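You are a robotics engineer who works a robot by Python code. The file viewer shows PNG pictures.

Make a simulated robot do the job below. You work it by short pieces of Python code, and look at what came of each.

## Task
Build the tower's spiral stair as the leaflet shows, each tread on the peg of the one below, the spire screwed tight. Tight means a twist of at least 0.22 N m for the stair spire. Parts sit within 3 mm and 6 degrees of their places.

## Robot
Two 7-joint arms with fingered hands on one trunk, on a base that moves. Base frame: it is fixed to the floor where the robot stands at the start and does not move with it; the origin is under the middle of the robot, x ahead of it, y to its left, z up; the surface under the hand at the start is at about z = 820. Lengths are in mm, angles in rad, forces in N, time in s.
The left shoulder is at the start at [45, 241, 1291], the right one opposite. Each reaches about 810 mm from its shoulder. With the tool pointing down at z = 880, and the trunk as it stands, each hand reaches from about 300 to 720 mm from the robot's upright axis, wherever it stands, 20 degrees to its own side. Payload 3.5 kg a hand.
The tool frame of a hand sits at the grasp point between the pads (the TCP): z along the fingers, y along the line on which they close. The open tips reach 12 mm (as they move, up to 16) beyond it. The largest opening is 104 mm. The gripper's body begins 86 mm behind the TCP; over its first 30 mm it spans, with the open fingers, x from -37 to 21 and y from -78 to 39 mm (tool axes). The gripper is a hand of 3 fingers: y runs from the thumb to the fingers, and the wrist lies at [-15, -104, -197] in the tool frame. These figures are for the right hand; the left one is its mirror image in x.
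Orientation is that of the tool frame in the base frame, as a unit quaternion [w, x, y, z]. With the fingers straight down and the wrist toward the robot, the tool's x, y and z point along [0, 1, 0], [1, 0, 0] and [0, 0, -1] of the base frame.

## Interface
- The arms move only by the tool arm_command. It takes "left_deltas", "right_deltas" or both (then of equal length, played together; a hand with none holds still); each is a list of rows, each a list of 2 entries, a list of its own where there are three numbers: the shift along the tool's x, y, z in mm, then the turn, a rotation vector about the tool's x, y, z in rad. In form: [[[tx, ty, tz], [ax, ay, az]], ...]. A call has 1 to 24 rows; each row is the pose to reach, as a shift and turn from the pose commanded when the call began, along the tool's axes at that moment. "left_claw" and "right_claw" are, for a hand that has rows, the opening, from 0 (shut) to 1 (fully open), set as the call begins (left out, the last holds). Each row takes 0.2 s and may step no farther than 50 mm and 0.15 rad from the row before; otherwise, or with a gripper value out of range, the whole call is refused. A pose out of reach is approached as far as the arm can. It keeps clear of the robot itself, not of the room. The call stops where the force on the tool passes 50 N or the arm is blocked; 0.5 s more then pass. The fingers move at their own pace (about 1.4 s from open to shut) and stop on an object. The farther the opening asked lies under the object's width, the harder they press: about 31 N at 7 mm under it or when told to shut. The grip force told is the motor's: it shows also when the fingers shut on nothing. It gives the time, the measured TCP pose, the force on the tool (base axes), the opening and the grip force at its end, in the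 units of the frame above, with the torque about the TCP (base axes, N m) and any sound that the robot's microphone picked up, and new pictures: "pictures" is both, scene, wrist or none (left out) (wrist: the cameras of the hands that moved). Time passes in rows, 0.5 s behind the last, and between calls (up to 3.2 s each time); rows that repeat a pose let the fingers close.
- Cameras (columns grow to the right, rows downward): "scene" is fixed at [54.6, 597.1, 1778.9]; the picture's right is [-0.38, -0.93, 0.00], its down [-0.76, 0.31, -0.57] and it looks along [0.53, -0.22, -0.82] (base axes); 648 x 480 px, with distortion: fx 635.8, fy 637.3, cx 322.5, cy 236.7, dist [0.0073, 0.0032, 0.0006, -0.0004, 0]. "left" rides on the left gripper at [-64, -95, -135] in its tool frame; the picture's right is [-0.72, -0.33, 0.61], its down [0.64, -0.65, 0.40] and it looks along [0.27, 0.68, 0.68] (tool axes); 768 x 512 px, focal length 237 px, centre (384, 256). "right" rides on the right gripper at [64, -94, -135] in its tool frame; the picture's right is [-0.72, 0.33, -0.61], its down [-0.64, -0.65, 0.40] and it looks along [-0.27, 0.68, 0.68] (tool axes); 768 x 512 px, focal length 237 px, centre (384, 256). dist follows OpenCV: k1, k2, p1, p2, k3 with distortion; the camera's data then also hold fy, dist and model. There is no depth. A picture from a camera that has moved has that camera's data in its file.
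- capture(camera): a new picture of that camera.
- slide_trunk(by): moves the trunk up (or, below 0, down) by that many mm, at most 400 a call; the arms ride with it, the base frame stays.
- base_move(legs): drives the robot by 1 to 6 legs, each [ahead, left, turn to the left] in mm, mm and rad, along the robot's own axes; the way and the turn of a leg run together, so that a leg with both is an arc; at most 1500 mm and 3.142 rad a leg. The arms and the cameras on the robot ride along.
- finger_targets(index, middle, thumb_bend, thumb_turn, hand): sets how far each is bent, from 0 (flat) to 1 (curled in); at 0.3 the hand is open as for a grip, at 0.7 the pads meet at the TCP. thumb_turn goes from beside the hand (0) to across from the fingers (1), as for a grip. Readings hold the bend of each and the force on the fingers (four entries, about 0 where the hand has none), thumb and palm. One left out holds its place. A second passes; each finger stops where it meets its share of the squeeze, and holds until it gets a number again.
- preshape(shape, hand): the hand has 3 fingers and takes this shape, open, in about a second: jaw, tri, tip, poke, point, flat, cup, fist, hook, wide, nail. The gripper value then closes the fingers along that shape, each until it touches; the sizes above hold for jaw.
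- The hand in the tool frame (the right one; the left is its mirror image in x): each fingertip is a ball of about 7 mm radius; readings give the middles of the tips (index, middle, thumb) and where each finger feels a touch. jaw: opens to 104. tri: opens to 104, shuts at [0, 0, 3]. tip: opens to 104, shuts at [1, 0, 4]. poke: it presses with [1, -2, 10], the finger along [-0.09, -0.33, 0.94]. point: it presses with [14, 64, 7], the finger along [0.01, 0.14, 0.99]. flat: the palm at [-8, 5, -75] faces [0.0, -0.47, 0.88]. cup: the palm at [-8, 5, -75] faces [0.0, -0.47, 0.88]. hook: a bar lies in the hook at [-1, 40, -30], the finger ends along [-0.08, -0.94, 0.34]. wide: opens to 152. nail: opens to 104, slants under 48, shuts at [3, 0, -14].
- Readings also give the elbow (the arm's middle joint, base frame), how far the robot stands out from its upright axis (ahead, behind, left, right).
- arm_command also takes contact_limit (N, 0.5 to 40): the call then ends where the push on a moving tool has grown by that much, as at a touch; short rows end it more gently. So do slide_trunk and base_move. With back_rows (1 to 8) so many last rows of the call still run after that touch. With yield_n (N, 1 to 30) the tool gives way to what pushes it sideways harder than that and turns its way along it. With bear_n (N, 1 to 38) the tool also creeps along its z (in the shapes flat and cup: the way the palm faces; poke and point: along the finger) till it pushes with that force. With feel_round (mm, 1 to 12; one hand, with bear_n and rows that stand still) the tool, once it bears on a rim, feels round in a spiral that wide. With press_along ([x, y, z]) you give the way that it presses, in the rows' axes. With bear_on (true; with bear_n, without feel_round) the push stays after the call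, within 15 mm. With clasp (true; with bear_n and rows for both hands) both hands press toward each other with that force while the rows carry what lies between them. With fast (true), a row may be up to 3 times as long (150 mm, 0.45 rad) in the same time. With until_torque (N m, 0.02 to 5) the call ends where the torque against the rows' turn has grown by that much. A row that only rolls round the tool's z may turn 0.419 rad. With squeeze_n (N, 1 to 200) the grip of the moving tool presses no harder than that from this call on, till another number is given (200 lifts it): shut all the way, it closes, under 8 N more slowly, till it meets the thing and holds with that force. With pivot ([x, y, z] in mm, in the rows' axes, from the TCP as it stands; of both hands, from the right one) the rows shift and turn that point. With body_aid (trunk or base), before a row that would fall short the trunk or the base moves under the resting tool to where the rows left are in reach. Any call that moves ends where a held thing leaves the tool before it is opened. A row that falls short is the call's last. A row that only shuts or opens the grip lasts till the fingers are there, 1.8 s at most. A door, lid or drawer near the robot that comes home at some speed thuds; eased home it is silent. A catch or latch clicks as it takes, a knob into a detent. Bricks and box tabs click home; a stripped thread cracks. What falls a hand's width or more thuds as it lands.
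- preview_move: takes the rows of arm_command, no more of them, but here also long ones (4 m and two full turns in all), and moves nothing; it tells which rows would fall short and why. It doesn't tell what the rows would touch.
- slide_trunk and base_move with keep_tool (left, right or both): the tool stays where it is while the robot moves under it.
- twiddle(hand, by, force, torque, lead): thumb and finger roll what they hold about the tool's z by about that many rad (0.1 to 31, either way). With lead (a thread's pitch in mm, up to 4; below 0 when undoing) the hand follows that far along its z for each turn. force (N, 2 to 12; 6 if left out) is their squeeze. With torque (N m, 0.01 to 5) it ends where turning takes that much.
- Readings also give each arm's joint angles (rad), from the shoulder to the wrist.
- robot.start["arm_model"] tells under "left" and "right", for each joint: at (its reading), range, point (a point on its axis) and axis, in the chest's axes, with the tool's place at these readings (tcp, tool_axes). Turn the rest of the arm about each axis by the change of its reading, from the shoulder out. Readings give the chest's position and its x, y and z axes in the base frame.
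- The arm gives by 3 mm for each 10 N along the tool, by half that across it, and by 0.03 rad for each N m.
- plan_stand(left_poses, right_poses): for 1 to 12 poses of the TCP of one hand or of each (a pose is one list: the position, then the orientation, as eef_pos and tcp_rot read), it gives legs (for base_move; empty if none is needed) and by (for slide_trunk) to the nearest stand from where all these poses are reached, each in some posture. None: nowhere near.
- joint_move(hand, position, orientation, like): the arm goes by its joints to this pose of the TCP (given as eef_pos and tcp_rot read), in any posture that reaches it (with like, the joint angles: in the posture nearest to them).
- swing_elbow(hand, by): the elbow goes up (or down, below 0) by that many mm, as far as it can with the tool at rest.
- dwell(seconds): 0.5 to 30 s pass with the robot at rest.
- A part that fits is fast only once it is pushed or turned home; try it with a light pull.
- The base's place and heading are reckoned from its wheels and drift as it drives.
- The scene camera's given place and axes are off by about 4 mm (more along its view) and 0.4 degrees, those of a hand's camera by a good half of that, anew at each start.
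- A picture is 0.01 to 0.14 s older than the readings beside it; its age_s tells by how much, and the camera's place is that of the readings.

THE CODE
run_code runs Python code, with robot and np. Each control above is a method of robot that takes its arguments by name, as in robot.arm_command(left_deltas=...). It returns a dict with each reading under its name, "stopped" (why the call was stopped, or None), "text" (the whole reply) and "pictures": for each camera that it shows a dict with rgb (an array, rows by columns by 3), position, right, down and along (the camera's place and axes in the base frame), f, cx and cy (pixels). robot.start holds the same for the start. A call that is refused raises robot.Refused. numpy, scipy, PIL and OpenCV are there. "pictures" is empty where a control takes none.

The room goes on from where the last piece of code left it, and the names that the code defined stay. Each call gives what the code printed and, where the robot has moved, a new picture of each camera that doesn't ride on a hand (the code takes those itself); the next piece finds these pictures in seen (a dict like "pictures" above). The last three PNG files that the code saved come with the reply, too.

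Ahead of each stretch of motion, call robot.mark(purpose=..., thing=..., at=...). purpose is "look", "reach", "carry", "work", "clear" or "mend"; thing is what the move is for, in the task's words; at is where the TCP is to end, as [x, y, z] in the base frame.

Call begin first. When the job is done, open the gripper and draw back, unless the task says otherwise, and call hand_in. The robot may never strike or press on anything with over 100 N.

Request:
begin()

```text
The code runs in /workdir/runs/start0.
clock: 0.0
left_eef_pos: [289.0, 413.9, 1076.6]
left_tcp_rot: [0.0, 0.707, 0.707, 0.0]
left_wrist_force: [-0.1, 0.0, 0.0]
left_ft_torque: [-0.02, -0.01, 0.01]
left_opening: 103.8
left_gripper_force: 0.0
left_shape: jaw
left_bend: [0.3, 0.3, 0.3, 0.97]
left_finger forces: [0.0, 0.0, 0.1, 0.0, 0.0, 0.0]
left_fingertips: [[-6.2, 58.6, 3.2], [11.3, 58.8, 3.7], [-0.6, -59.5, 1.4]]
left_joint angles: [-0.443, 0.775, 0.923, 2.51, 1.121, -1.609, 0.23]
left_elbow: [-35.9, 467.5, 1107.9]
right_eef_pos: [469.0, 60.4, 1119.4]
right_tcp_rot: [0.0, 0.707, 0.707, 0.0]
right_wrist_force: [0.0, -0.3, 0.2]
right_ft_torque: [0.0, -0.02, -0.02]
right_opening: 103.7
right_gripper_force: 0.0
right_shape: jaw
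right_bend: [0.3, 0.3, 0.3, 0.97]
right_finger forces: [0.0, 0.0, 0.0, 0.1, 0.0, 0.0]
right_fingertips: [[6.3, 58.0, 2.6], [-10.9, 59.0, 3.6], [0.4, -59.0, 2.4]]
right_joint angles: [1.491, 0.045, -1.332, 1.682, -2.361, 1.787, -1.695]
right_elbow: [346.0, -227.4, 1254.3]
trunk travel left (down, up): [-386.0, 368.0]
robot x, y, heading: [1.2, 0.0, 0.0]
stands out: [545.0, 240.0, 540.0, 300.0]
chest position: [24.6, -0.3, 1292.6]
chest axes: [[0.9976, 0.0, -0.0689], [0.0, 1.0, 0.0], [0.0689, 0.0, 0.9976]]
at 0 s; pictures: scene
```

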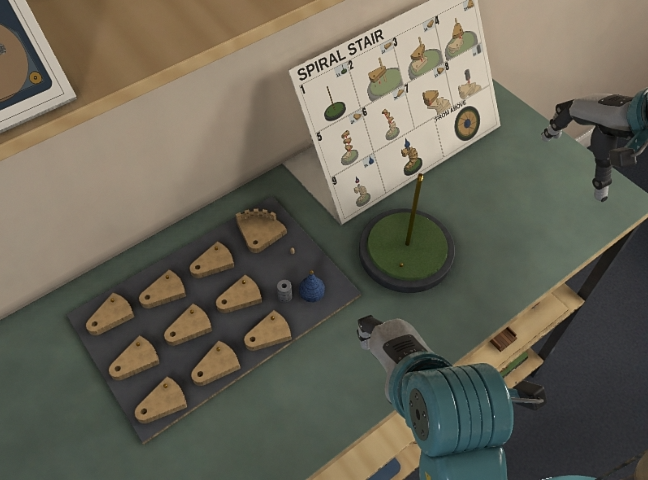

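```python
from PIL import Image
import cv2, json
print(robot.start.keys())
P={}
for c in ['scene','left','right']:
    r=robot.capture(camera=c)
    p=r['pictures'][c]
    P[c]=p
    print(c,{k:v for k,v in p.items() if k!='rgb'})
    Image.fromarray(p['rgb']).resize((p['rgb'].shape[1]*2,p['rgb'].shape[0]*2),Image.LANCZOS).save(f'{c}0.png')
print(robot.start['arm_model'])
```

```text
dict_keys(['stopped', 'text', 'clock', 'left_eef_pos', 'left_tcp_rot', 'left_wrist_force', 'left_ft_torque', 'left_opening', 'left_gripper_force', 'left_shape', 'left_bend', 'left_finger forces', 'left_fingertips', 'left_joint angles', 'left_elbow', 'right_eef_pos', 'right_tcp_rot', 'right_wrist_force', 'right_ft_torque', 'right_opening', 'right_gripper_force', 'right_shape', 'right_bend', 'right_finger forces', 'right_fingertips', 'right_joint angles', 'right_elbow', 'trunk travel left (down, up)', 'robot x, y, heading', 'stands out', 'chest position', 'chest axes', 'pictures', 'arm_model'])
scene {'position': array([  54.6,  597.1, 1778.9]), 'right': array([-0.3757, -0.9267,  0.    ]), 'down': array([-0.759 ,  0.3077, -0.5737]), 'along': array([ 0.5317, -0.2156, -0.819 ]), 'f': 635.8, 'cx': 322.5, 'cy': 236.7, 'fy': 637.3, 'dist': array([ 0.0073,  0.0032,  0.0006, -0.0004,  0.    ]), 'model': 'radial', 'age_s': 0.131}
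left {'position': array([ 193.8,  350.9, 1211.5]), 'right': array([-0.3265, -0.7196, -0.6128]), 'down': array([-0.6527,  0.6406, -0.4045]), 'along': array([ 0.6837,  0.2679, -0.6788]), 'f': 236.9, 'cx': 384.0, 'cy': 256.0, 'age_s': 0.124}
right {'position': array([ 374.5,  124.4, 1255.7]), 'right': array([ 0.3251, -0.7199,  0.6132]), 'down': array([-0.6532, -0.6399, -0.4051]), 'along': array([ 0.6839, -0.2689, -0.6782]), 'f': 236.9, 'cx': 384.0, 'cy': 256.0, 'age_s': 0.125}
{'left': {'at': [-0.44314, 0.77458, 0.92363, 2.50943, 1.12137, -1.60832, 0.22951], 'range': [[-1.15192, 2.96706], [-0.40143, 2.56563], [-2.56563, 2.56563], [0.03491, 2.51327], [-2.86234, 2.86234], [-2.00713, 2.00713], [-3.00197, 3.00197]], 'point': [[20.0, 173.5, 0.0], [20.0, 240.5, 0.0], [-7.7, 303.8, -58.4], [-49.9, 467.8, -187.7], [26.4, 472.7, -133.6], [160.8, 429.6, -7.5], [196.9, 429.6, -49.1]], 'axis': [[0.0, -1.0, 0.0], [0.9034, 0.0, -0.4287], [0.3064, -0.6994, 0.6457], [0.54, -0.4309, -0.723], [-0.7104, 0.2274, -0.6661], [-0.172, -0.9738, -0.149], [-0.6553, 0.0001, 0.7554]], 'slides': [False, False, False, False, False, False, False], 'tcp': [278.6, 414.5, -197.1], 'tool_axes': [[0.0001, 1.0, -0.0001], [0.9976, -0.0001, 0.0688], [0.0688, -0.0001, -0.9976]]}, 'right': {'at': [1.48981, 0.0459, -1.33081, 1.68337, -2.36073, 1.78634, -1.69489], 'range': [[-1.15192, 2.96706], [-0.40143, 2.56563], [-2.56563, 2.56563], [0.03491, 2.51327], [-2.86234, 2.86234], [-2.00713, 2.00713], [-3.00197, 3.00197]], 'point': [[20.0, -173.5, 0.0], [20.0, -240.5, 0.0], [110.1, -244.7, -7.3], [322.1, -226.5, -17.7], [346.4, -138.3, 2.3], [337.2, 45.2, 47.8], [373.3, 45.2, 6.3]], 'axis': [[0.0, -1.0, 0.0], [-0.0808, 0.0, -0.9967], [0.9957, -0.0459, -0.0808], [0.0677, -0.2374, 0.9691], [-0.0486, 0.9693, 0.2409], [-0.7495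, 0.124, -0.6503], [0.6553, -0.0002, -0.7554]], 'slides': [False, False, False, False, False, False, False], 'tcp': [455.0, 60.3, -141.7], 'tool_axes': [[0.0003, 1.0, 0.0], [0.9976, -0.0003, 0.0688], [0.0688, 0.0, -0.9976]]}}
at 0 s; pictures: scene0.png, left0.png, right0.png
```

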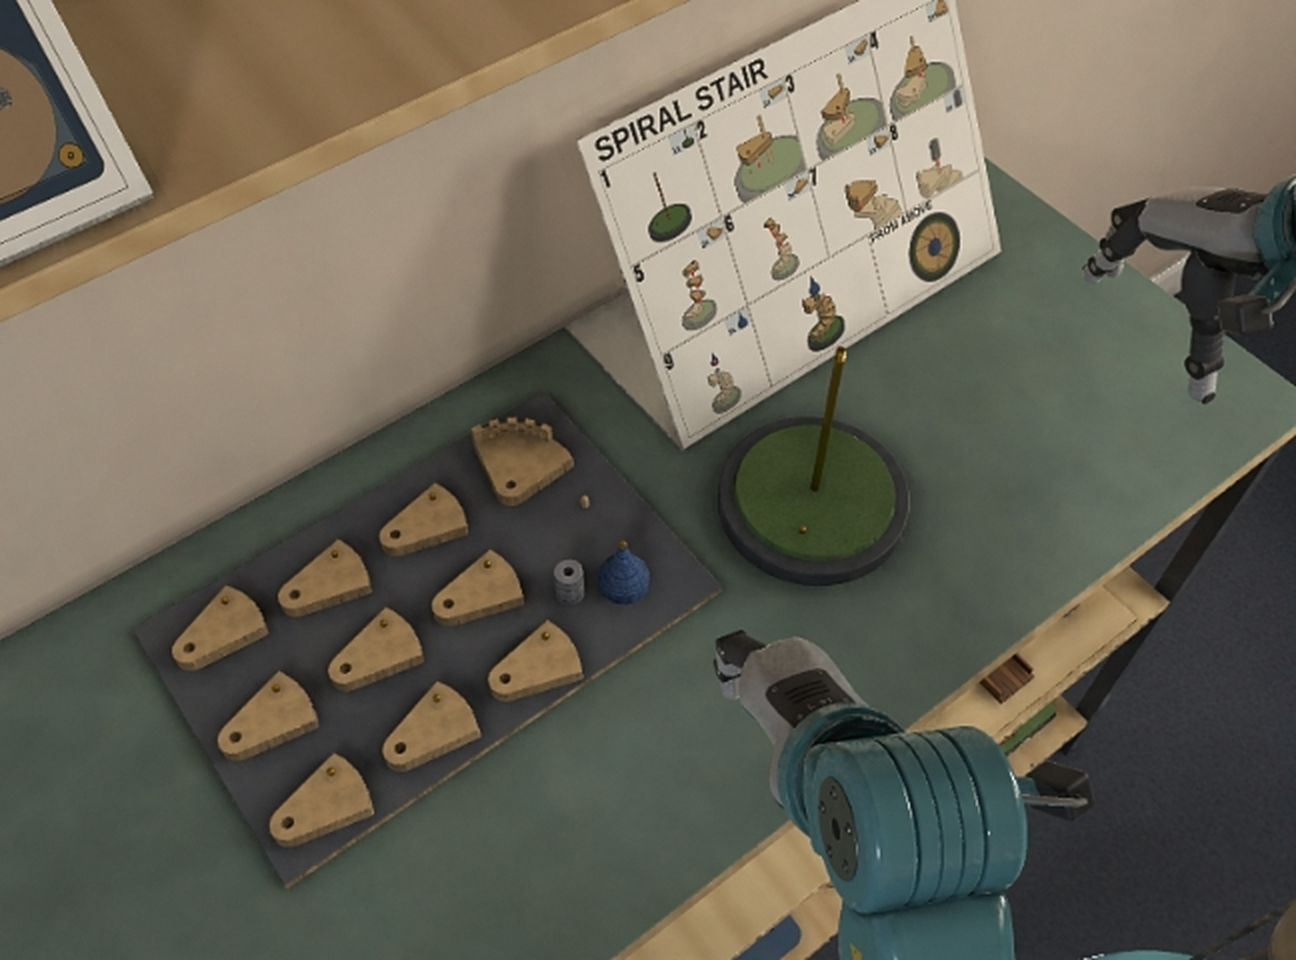

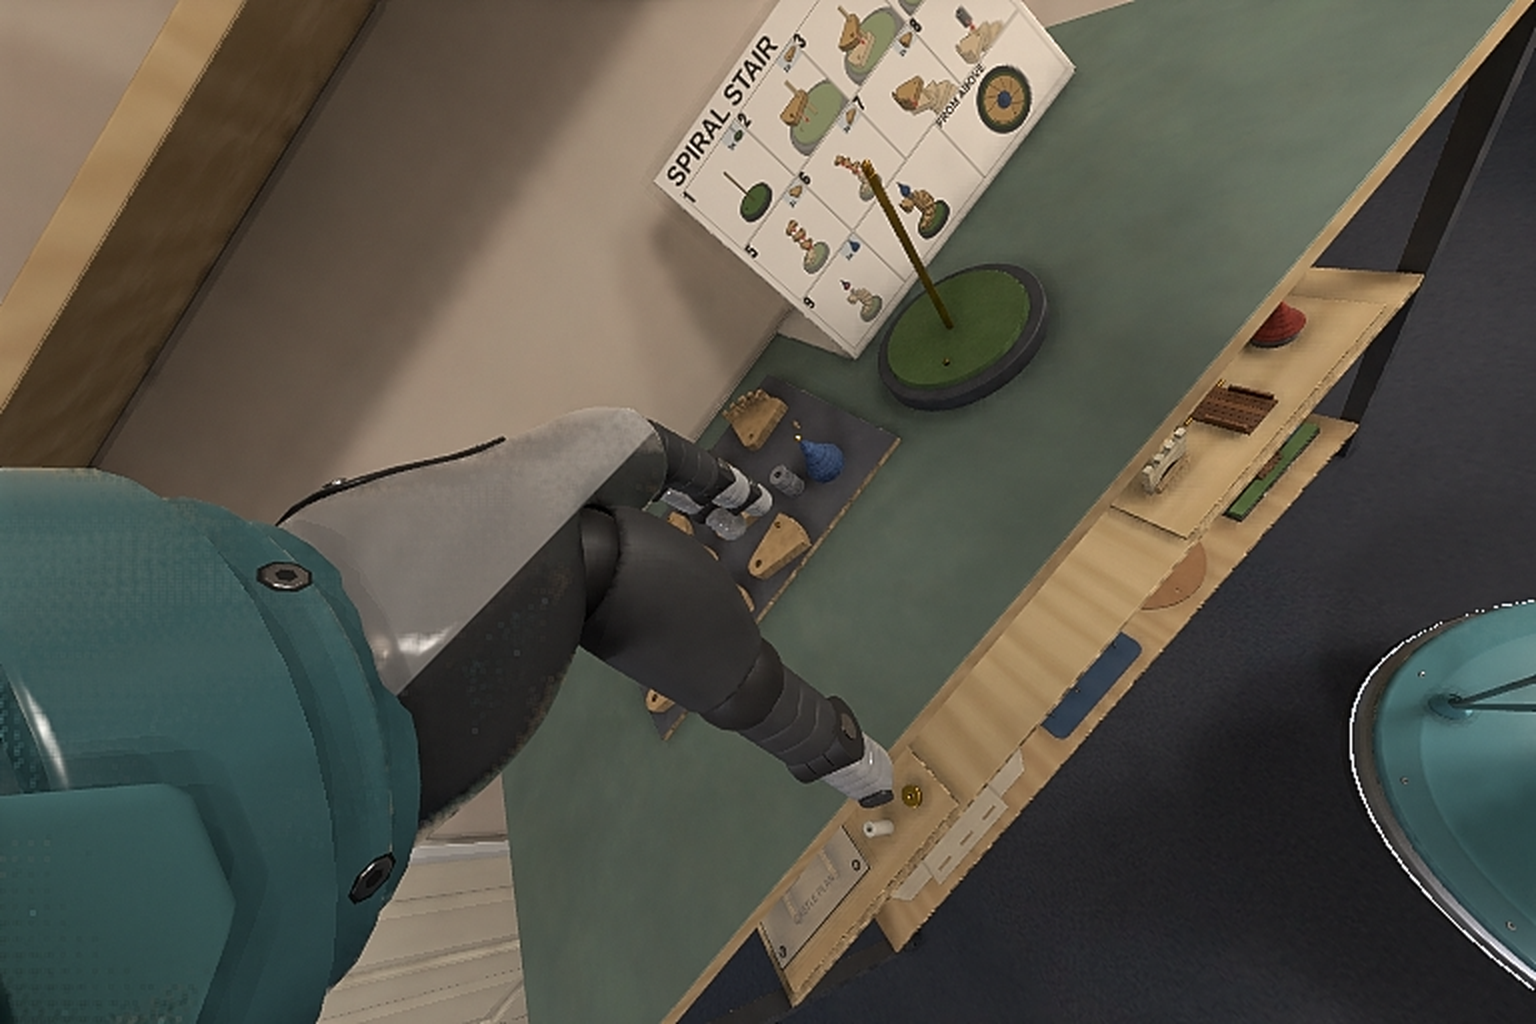

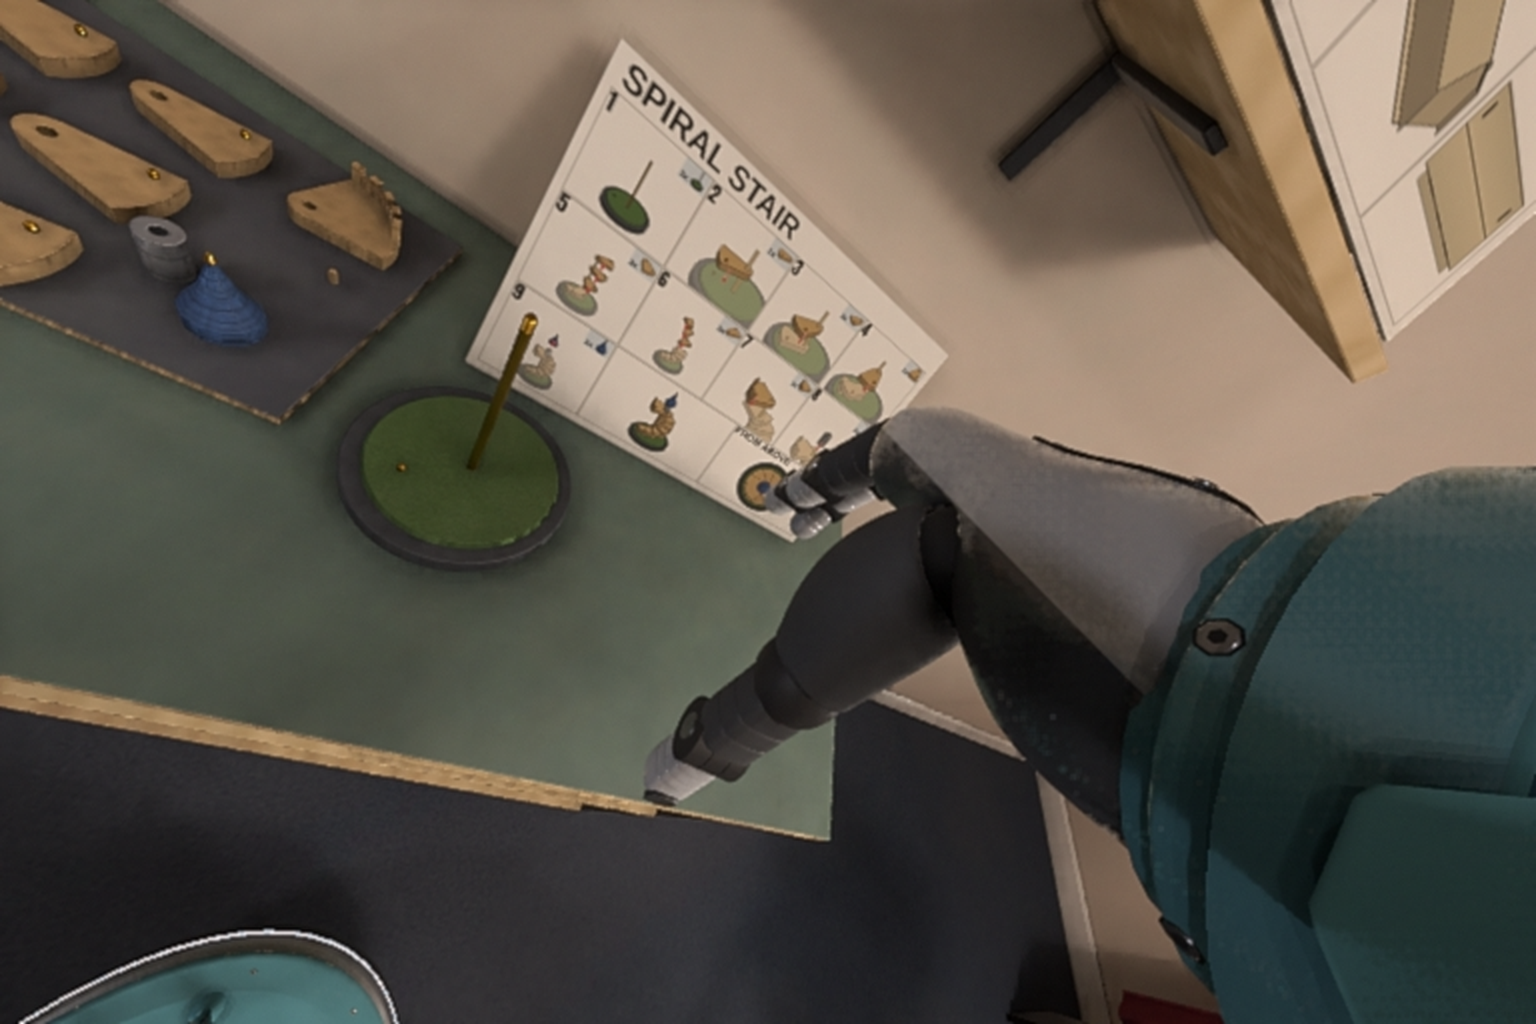

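```python
def avg(c,n=8):
    ims=[]
    for i in range(n):
        p=robot.capture(camera=c)['pictures'][c]
        ims.append(p['rgb'].astype(np.float32))
    q=dict(p); q['rgb']=np.mean(ims,0); q['sd']=np.std(ims,0).mean()
    return q
A={c:avg(c) for c in ['scene','left','right']}
print([A[c]['sd'] for c in A])
def proj(p,X):
    X=np.atleast_2d(np.asarray(X,float))-p['position']
    x=X@p['right']; y=X@p['down']; z=X@p['along']
    x=x/z;y=y/z
    if 'dist' in p:
        k1,k2,p1,p2,k3=p['dist']; r2=x*x+y*y
        d=1+k1*r2+k2*r2*r2+k3*r2**3
        x,y=x*d+2*p1*x*y+p2*(r2+2*x*x), y*d+p1*(r2+2*y*y)+2*p2*x*y
    return np.stack([p['f']*x+p['cx'],p.get('fy',p['f'])*y+p['cy']],-1)
def ray(p,uv):
    x=(uv[0]-p['cx'])/p['f']; y=(uv[1]-p['cy'])/p.get('fy',p['f'])
    if 'dist' in p:
        k1,k2,p1,p2,k3=p['dist']; x0,y0=x,y
        for i in range(6):
            r2=x*x+y*y; d=1+k1*r2+k2*r2*r2+k3*r2**3
            x,y=(x0-2*p1*x*y-p2*(r2+2*x*x))/d,(y0-p1*(r2+2*y*y)-2*p2*x*y)/d
    v=x*p['right']+y*p['down']+p['along']
    return v/np.linalg.norm(v)
def onz(p,uv,z):
    v=ray(p,uv); return p['position']+v*(z-p['position'][2])/v[2]
def tri(obs):
    M=np.zeros((3,3));b=np.zeros(3)
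    for p,uv in obs:
        v=ray(p,uv); Q=np.eye(3)-np.outer(v,v); M+=Q;b+=Q@p['position']
    X=np.linalg.solve(M,b)
    return X,[np.round(proj(p,X)[0]-uv,1) for p,uv in obs]
def crop(p,x0,y0,x1,y1,s,name=None,gam=1.0):
    im=np.clip(p['rgb'],0,255).astype(np.float32)[y0:y1,x0:x1]
    im=cv2.resize(im,None,fx=s,fy=s,interpolation=cv2.INTER_CUBIC)
    im=(255*(np.clip(im,0,255)/255)**gam).astype(np.uint8)
    if name: Image.fromarray(im).save(name)
    return im
crop(A['scene'],280,0,510,230,6,'a.png')
crop(A['left'],320,0,545,190,6,'b.png')
crop(A['right'],225,10,485,280,5,'c.png')
```

```text
[np.float32(0.7167908), np.float32(3.8881595), np.float32(4.2218304)]
at 0 s; pictures: a.png, b.png, c.png
```

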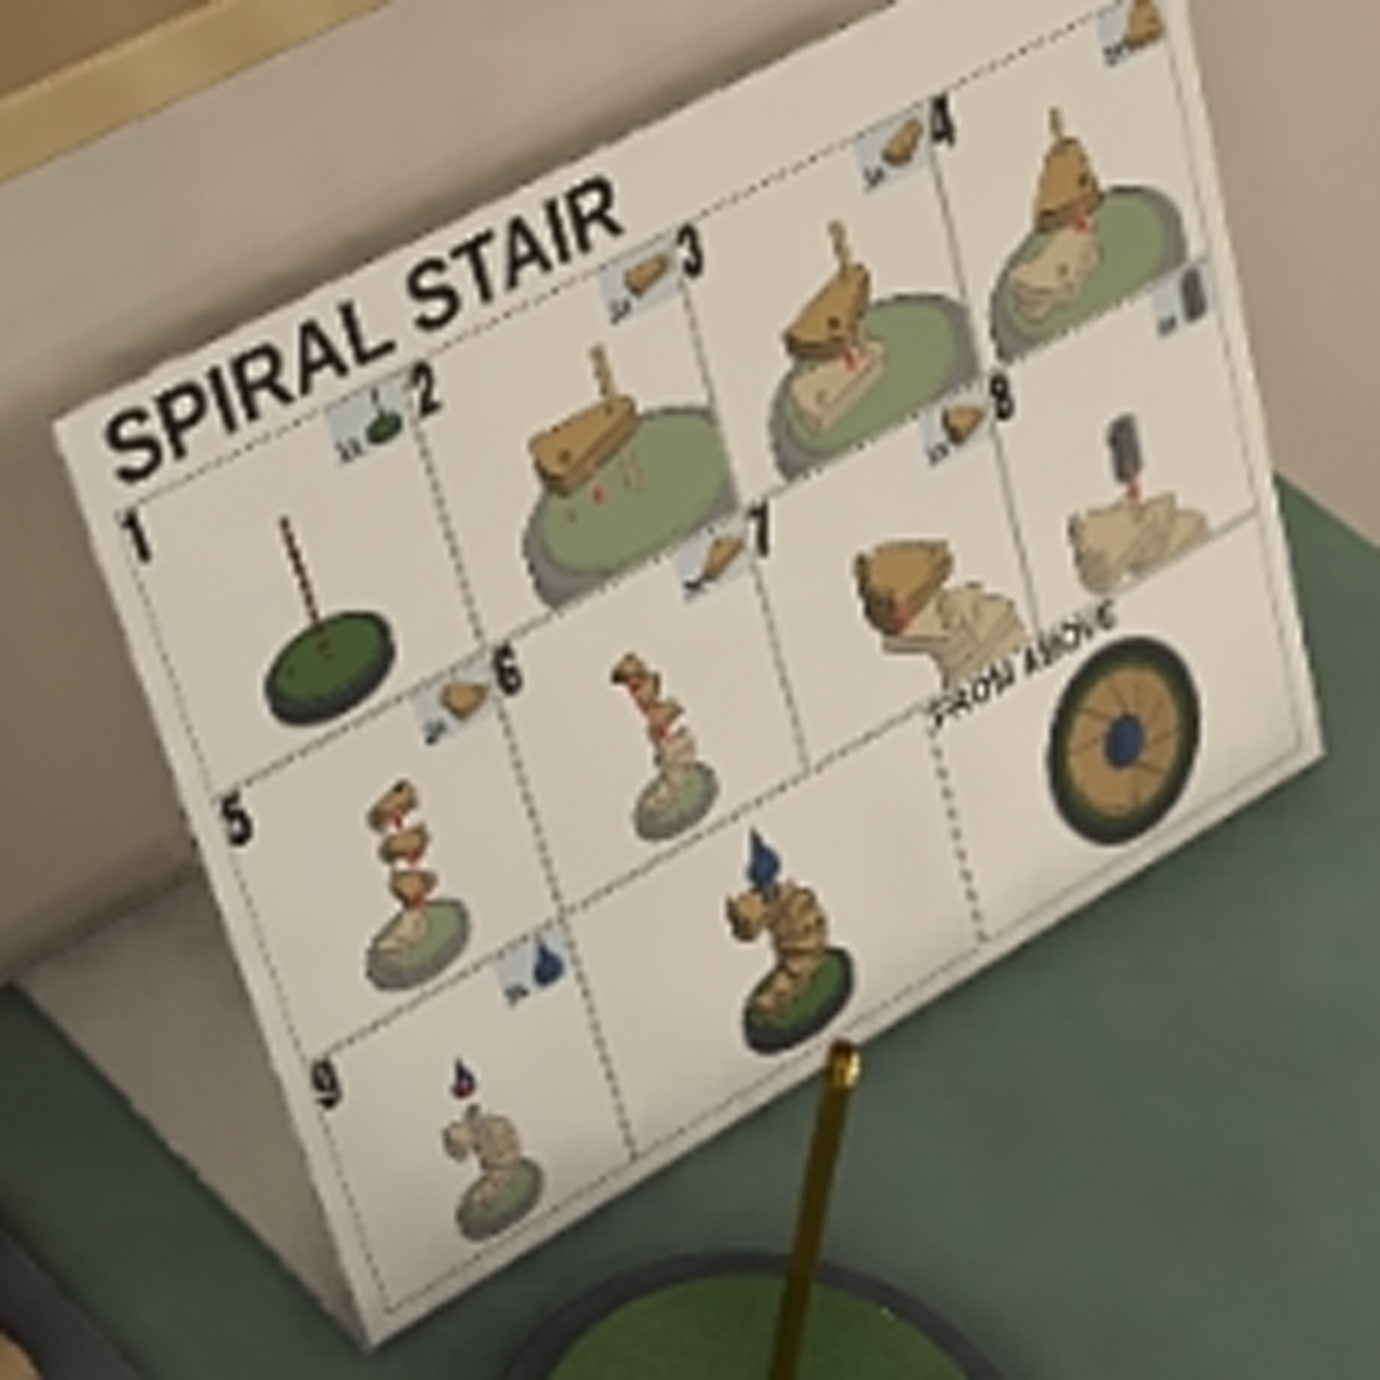

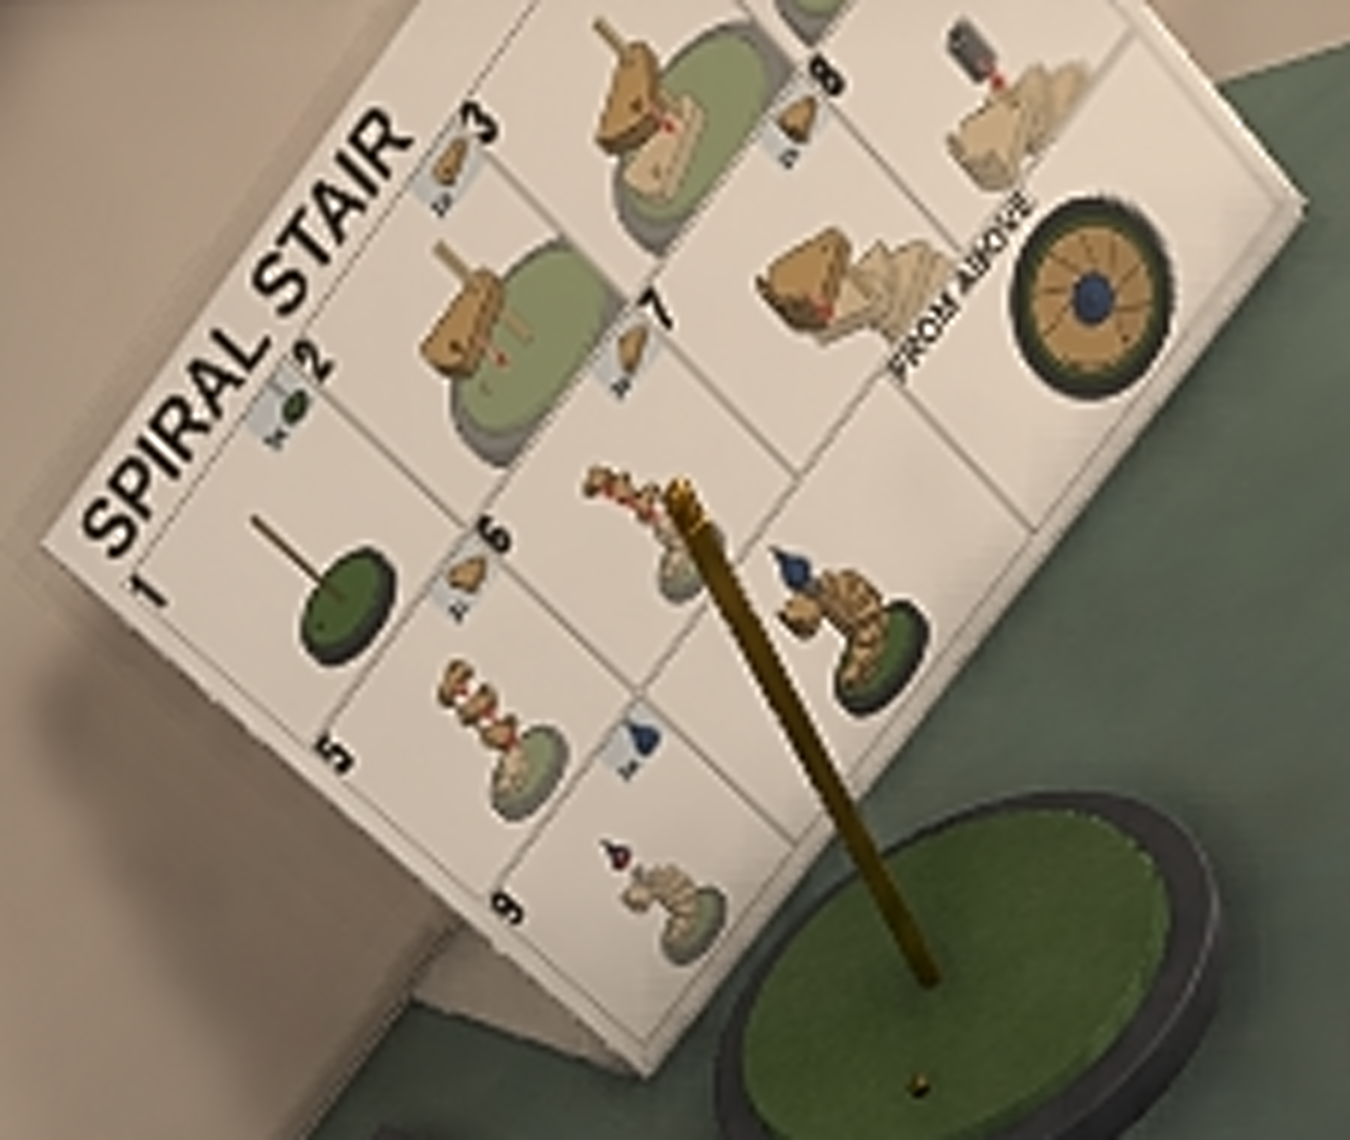

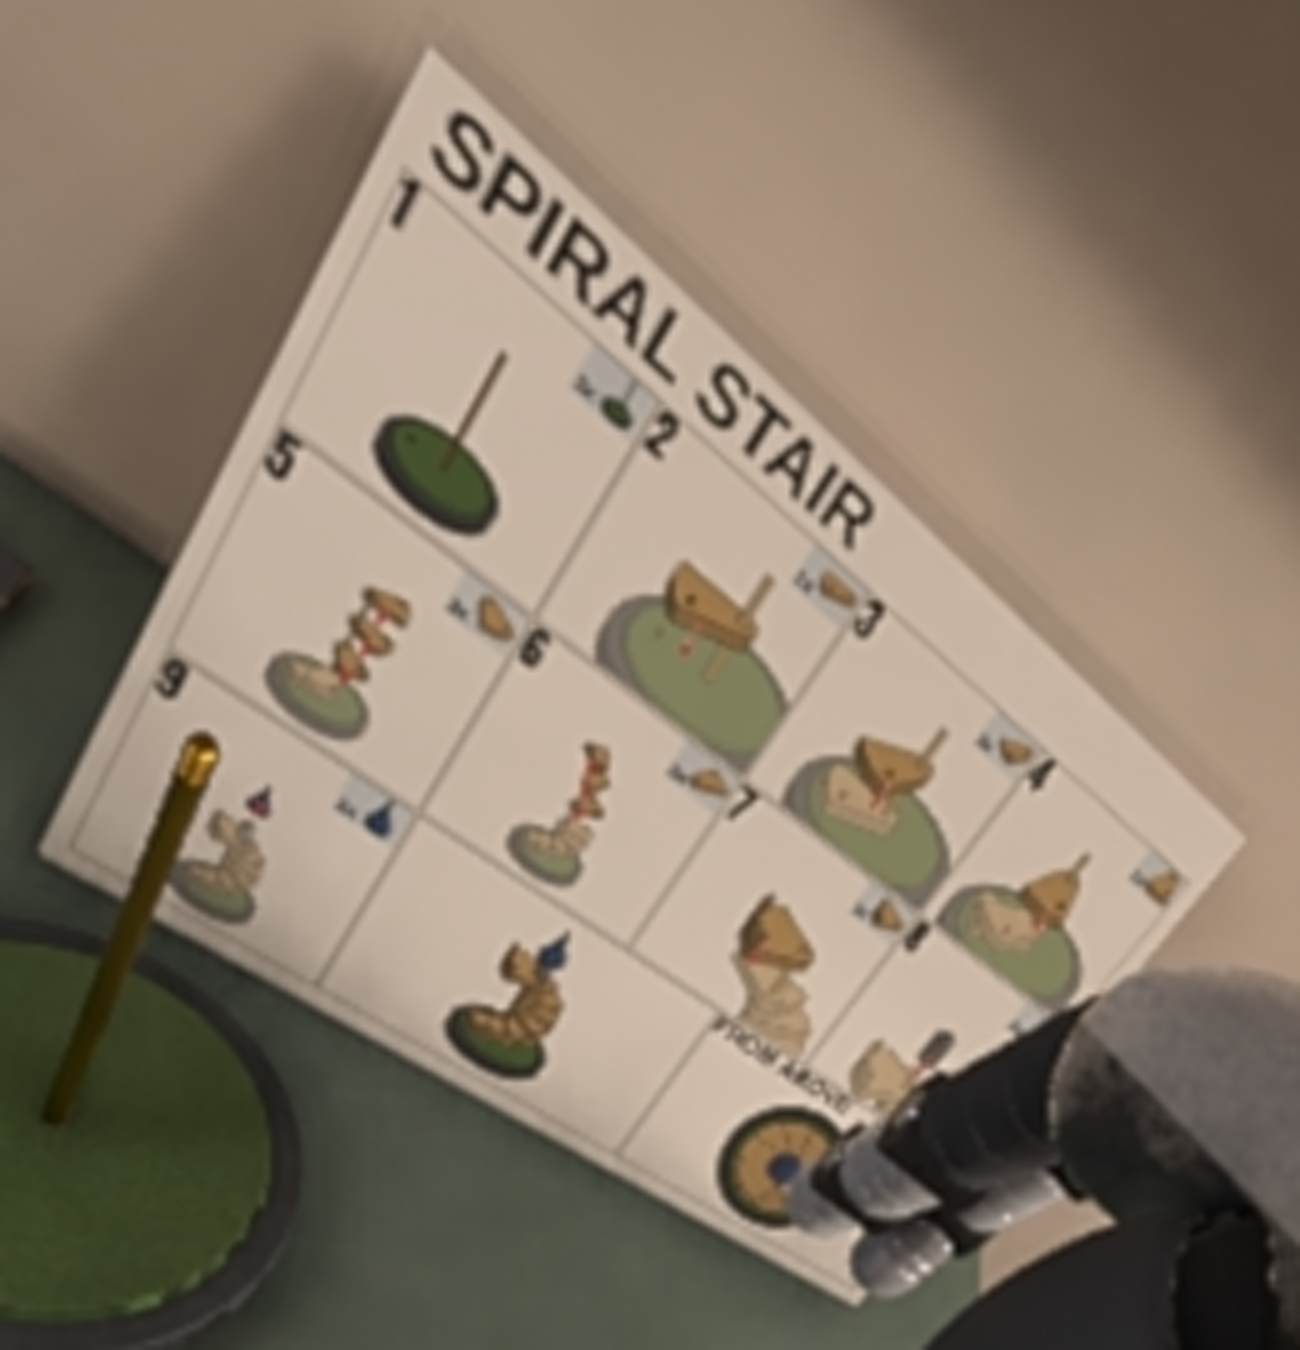

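```python
crop(A['scene'],60,230,260,450,6,'a.png',0.8)
crop(A['scene'],180,180,370,370,7,'b.png',0.8)
crop(A['right'],0,0,300,300,5,'c.png',0.8)
```

```text
at 0 s; pictures: a.png, b.png, c.png
```

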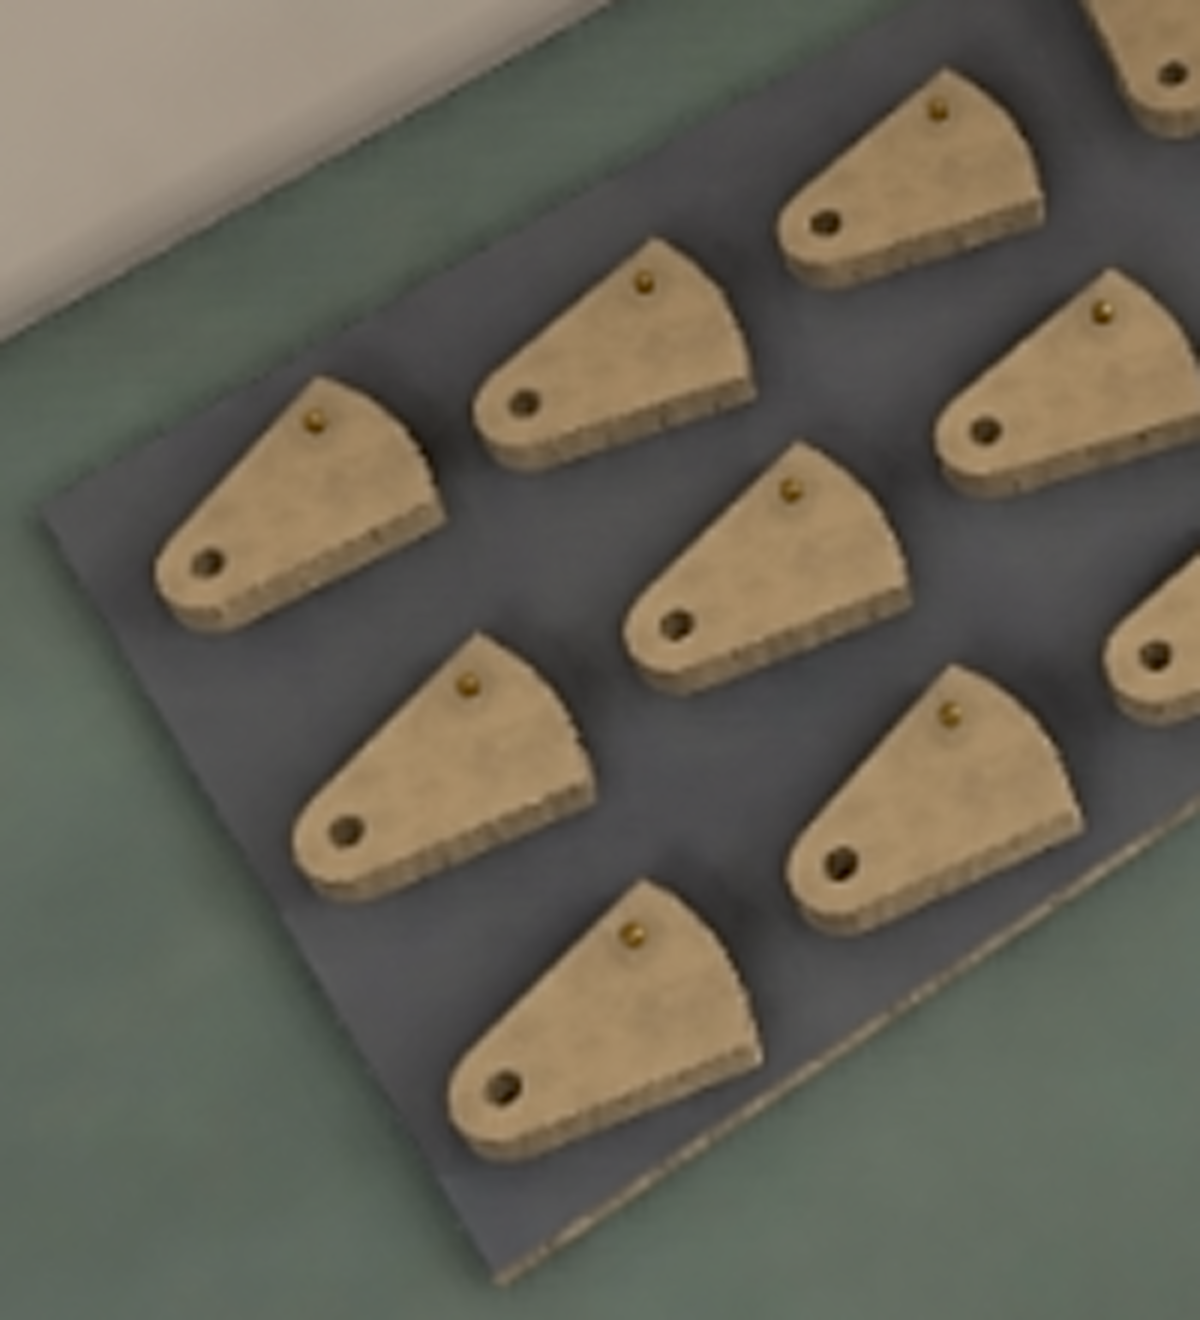

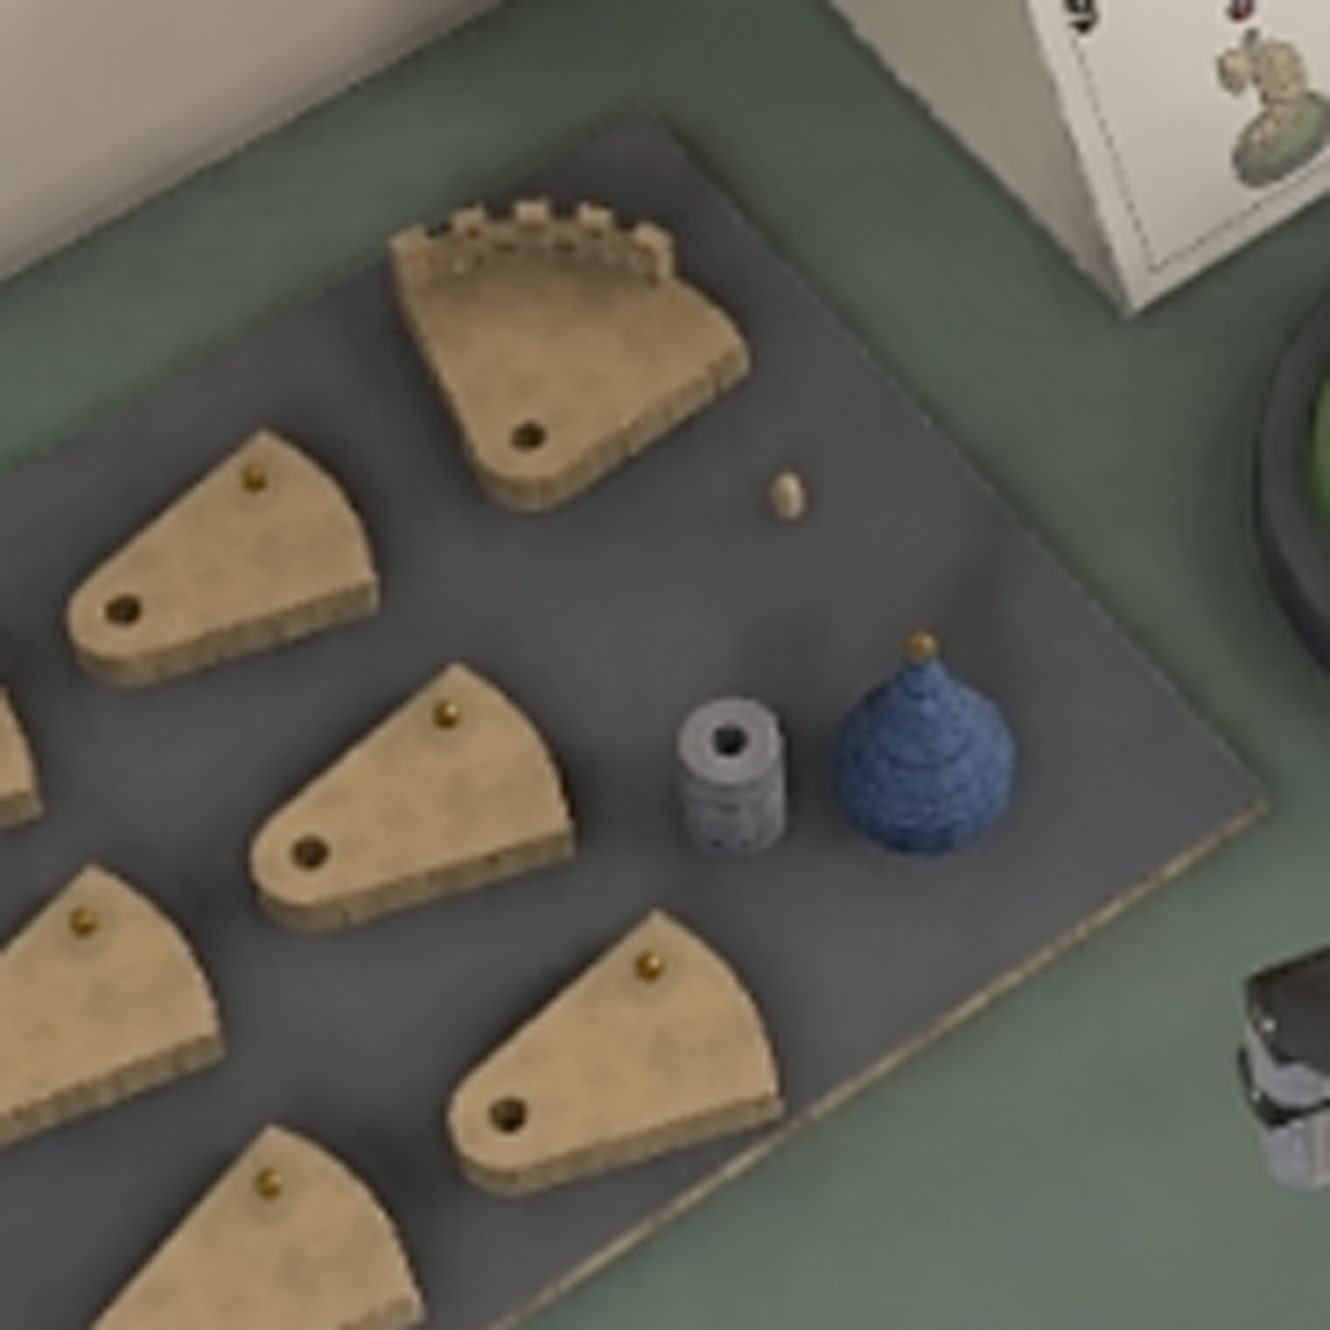

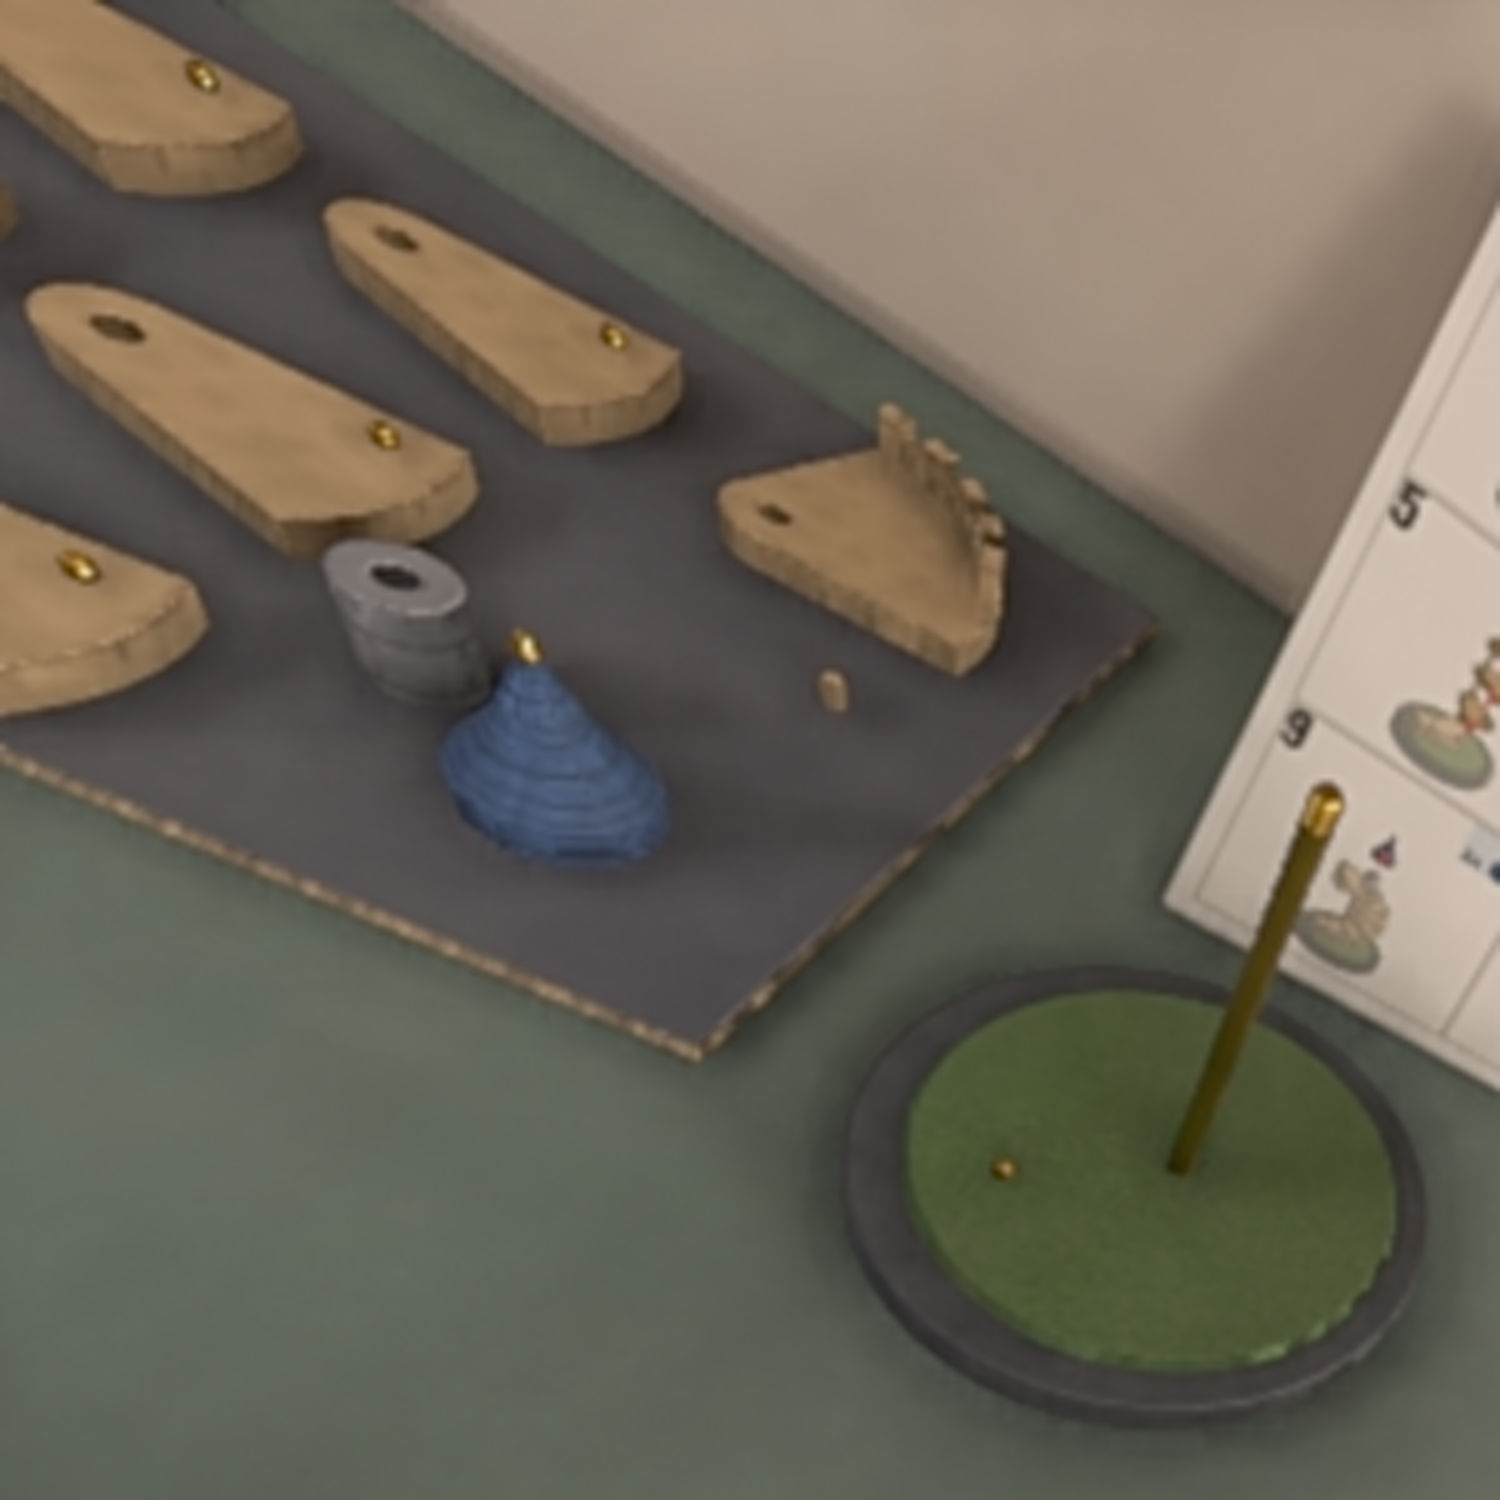

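```python
crop(A['scene'],345,160,475,300,9,'a.png',0.8)
crop(A['left'],350,60,540,300,6,'b.png',0.8)
```

```text
at 0 s; pictures: a.png, b.png
```

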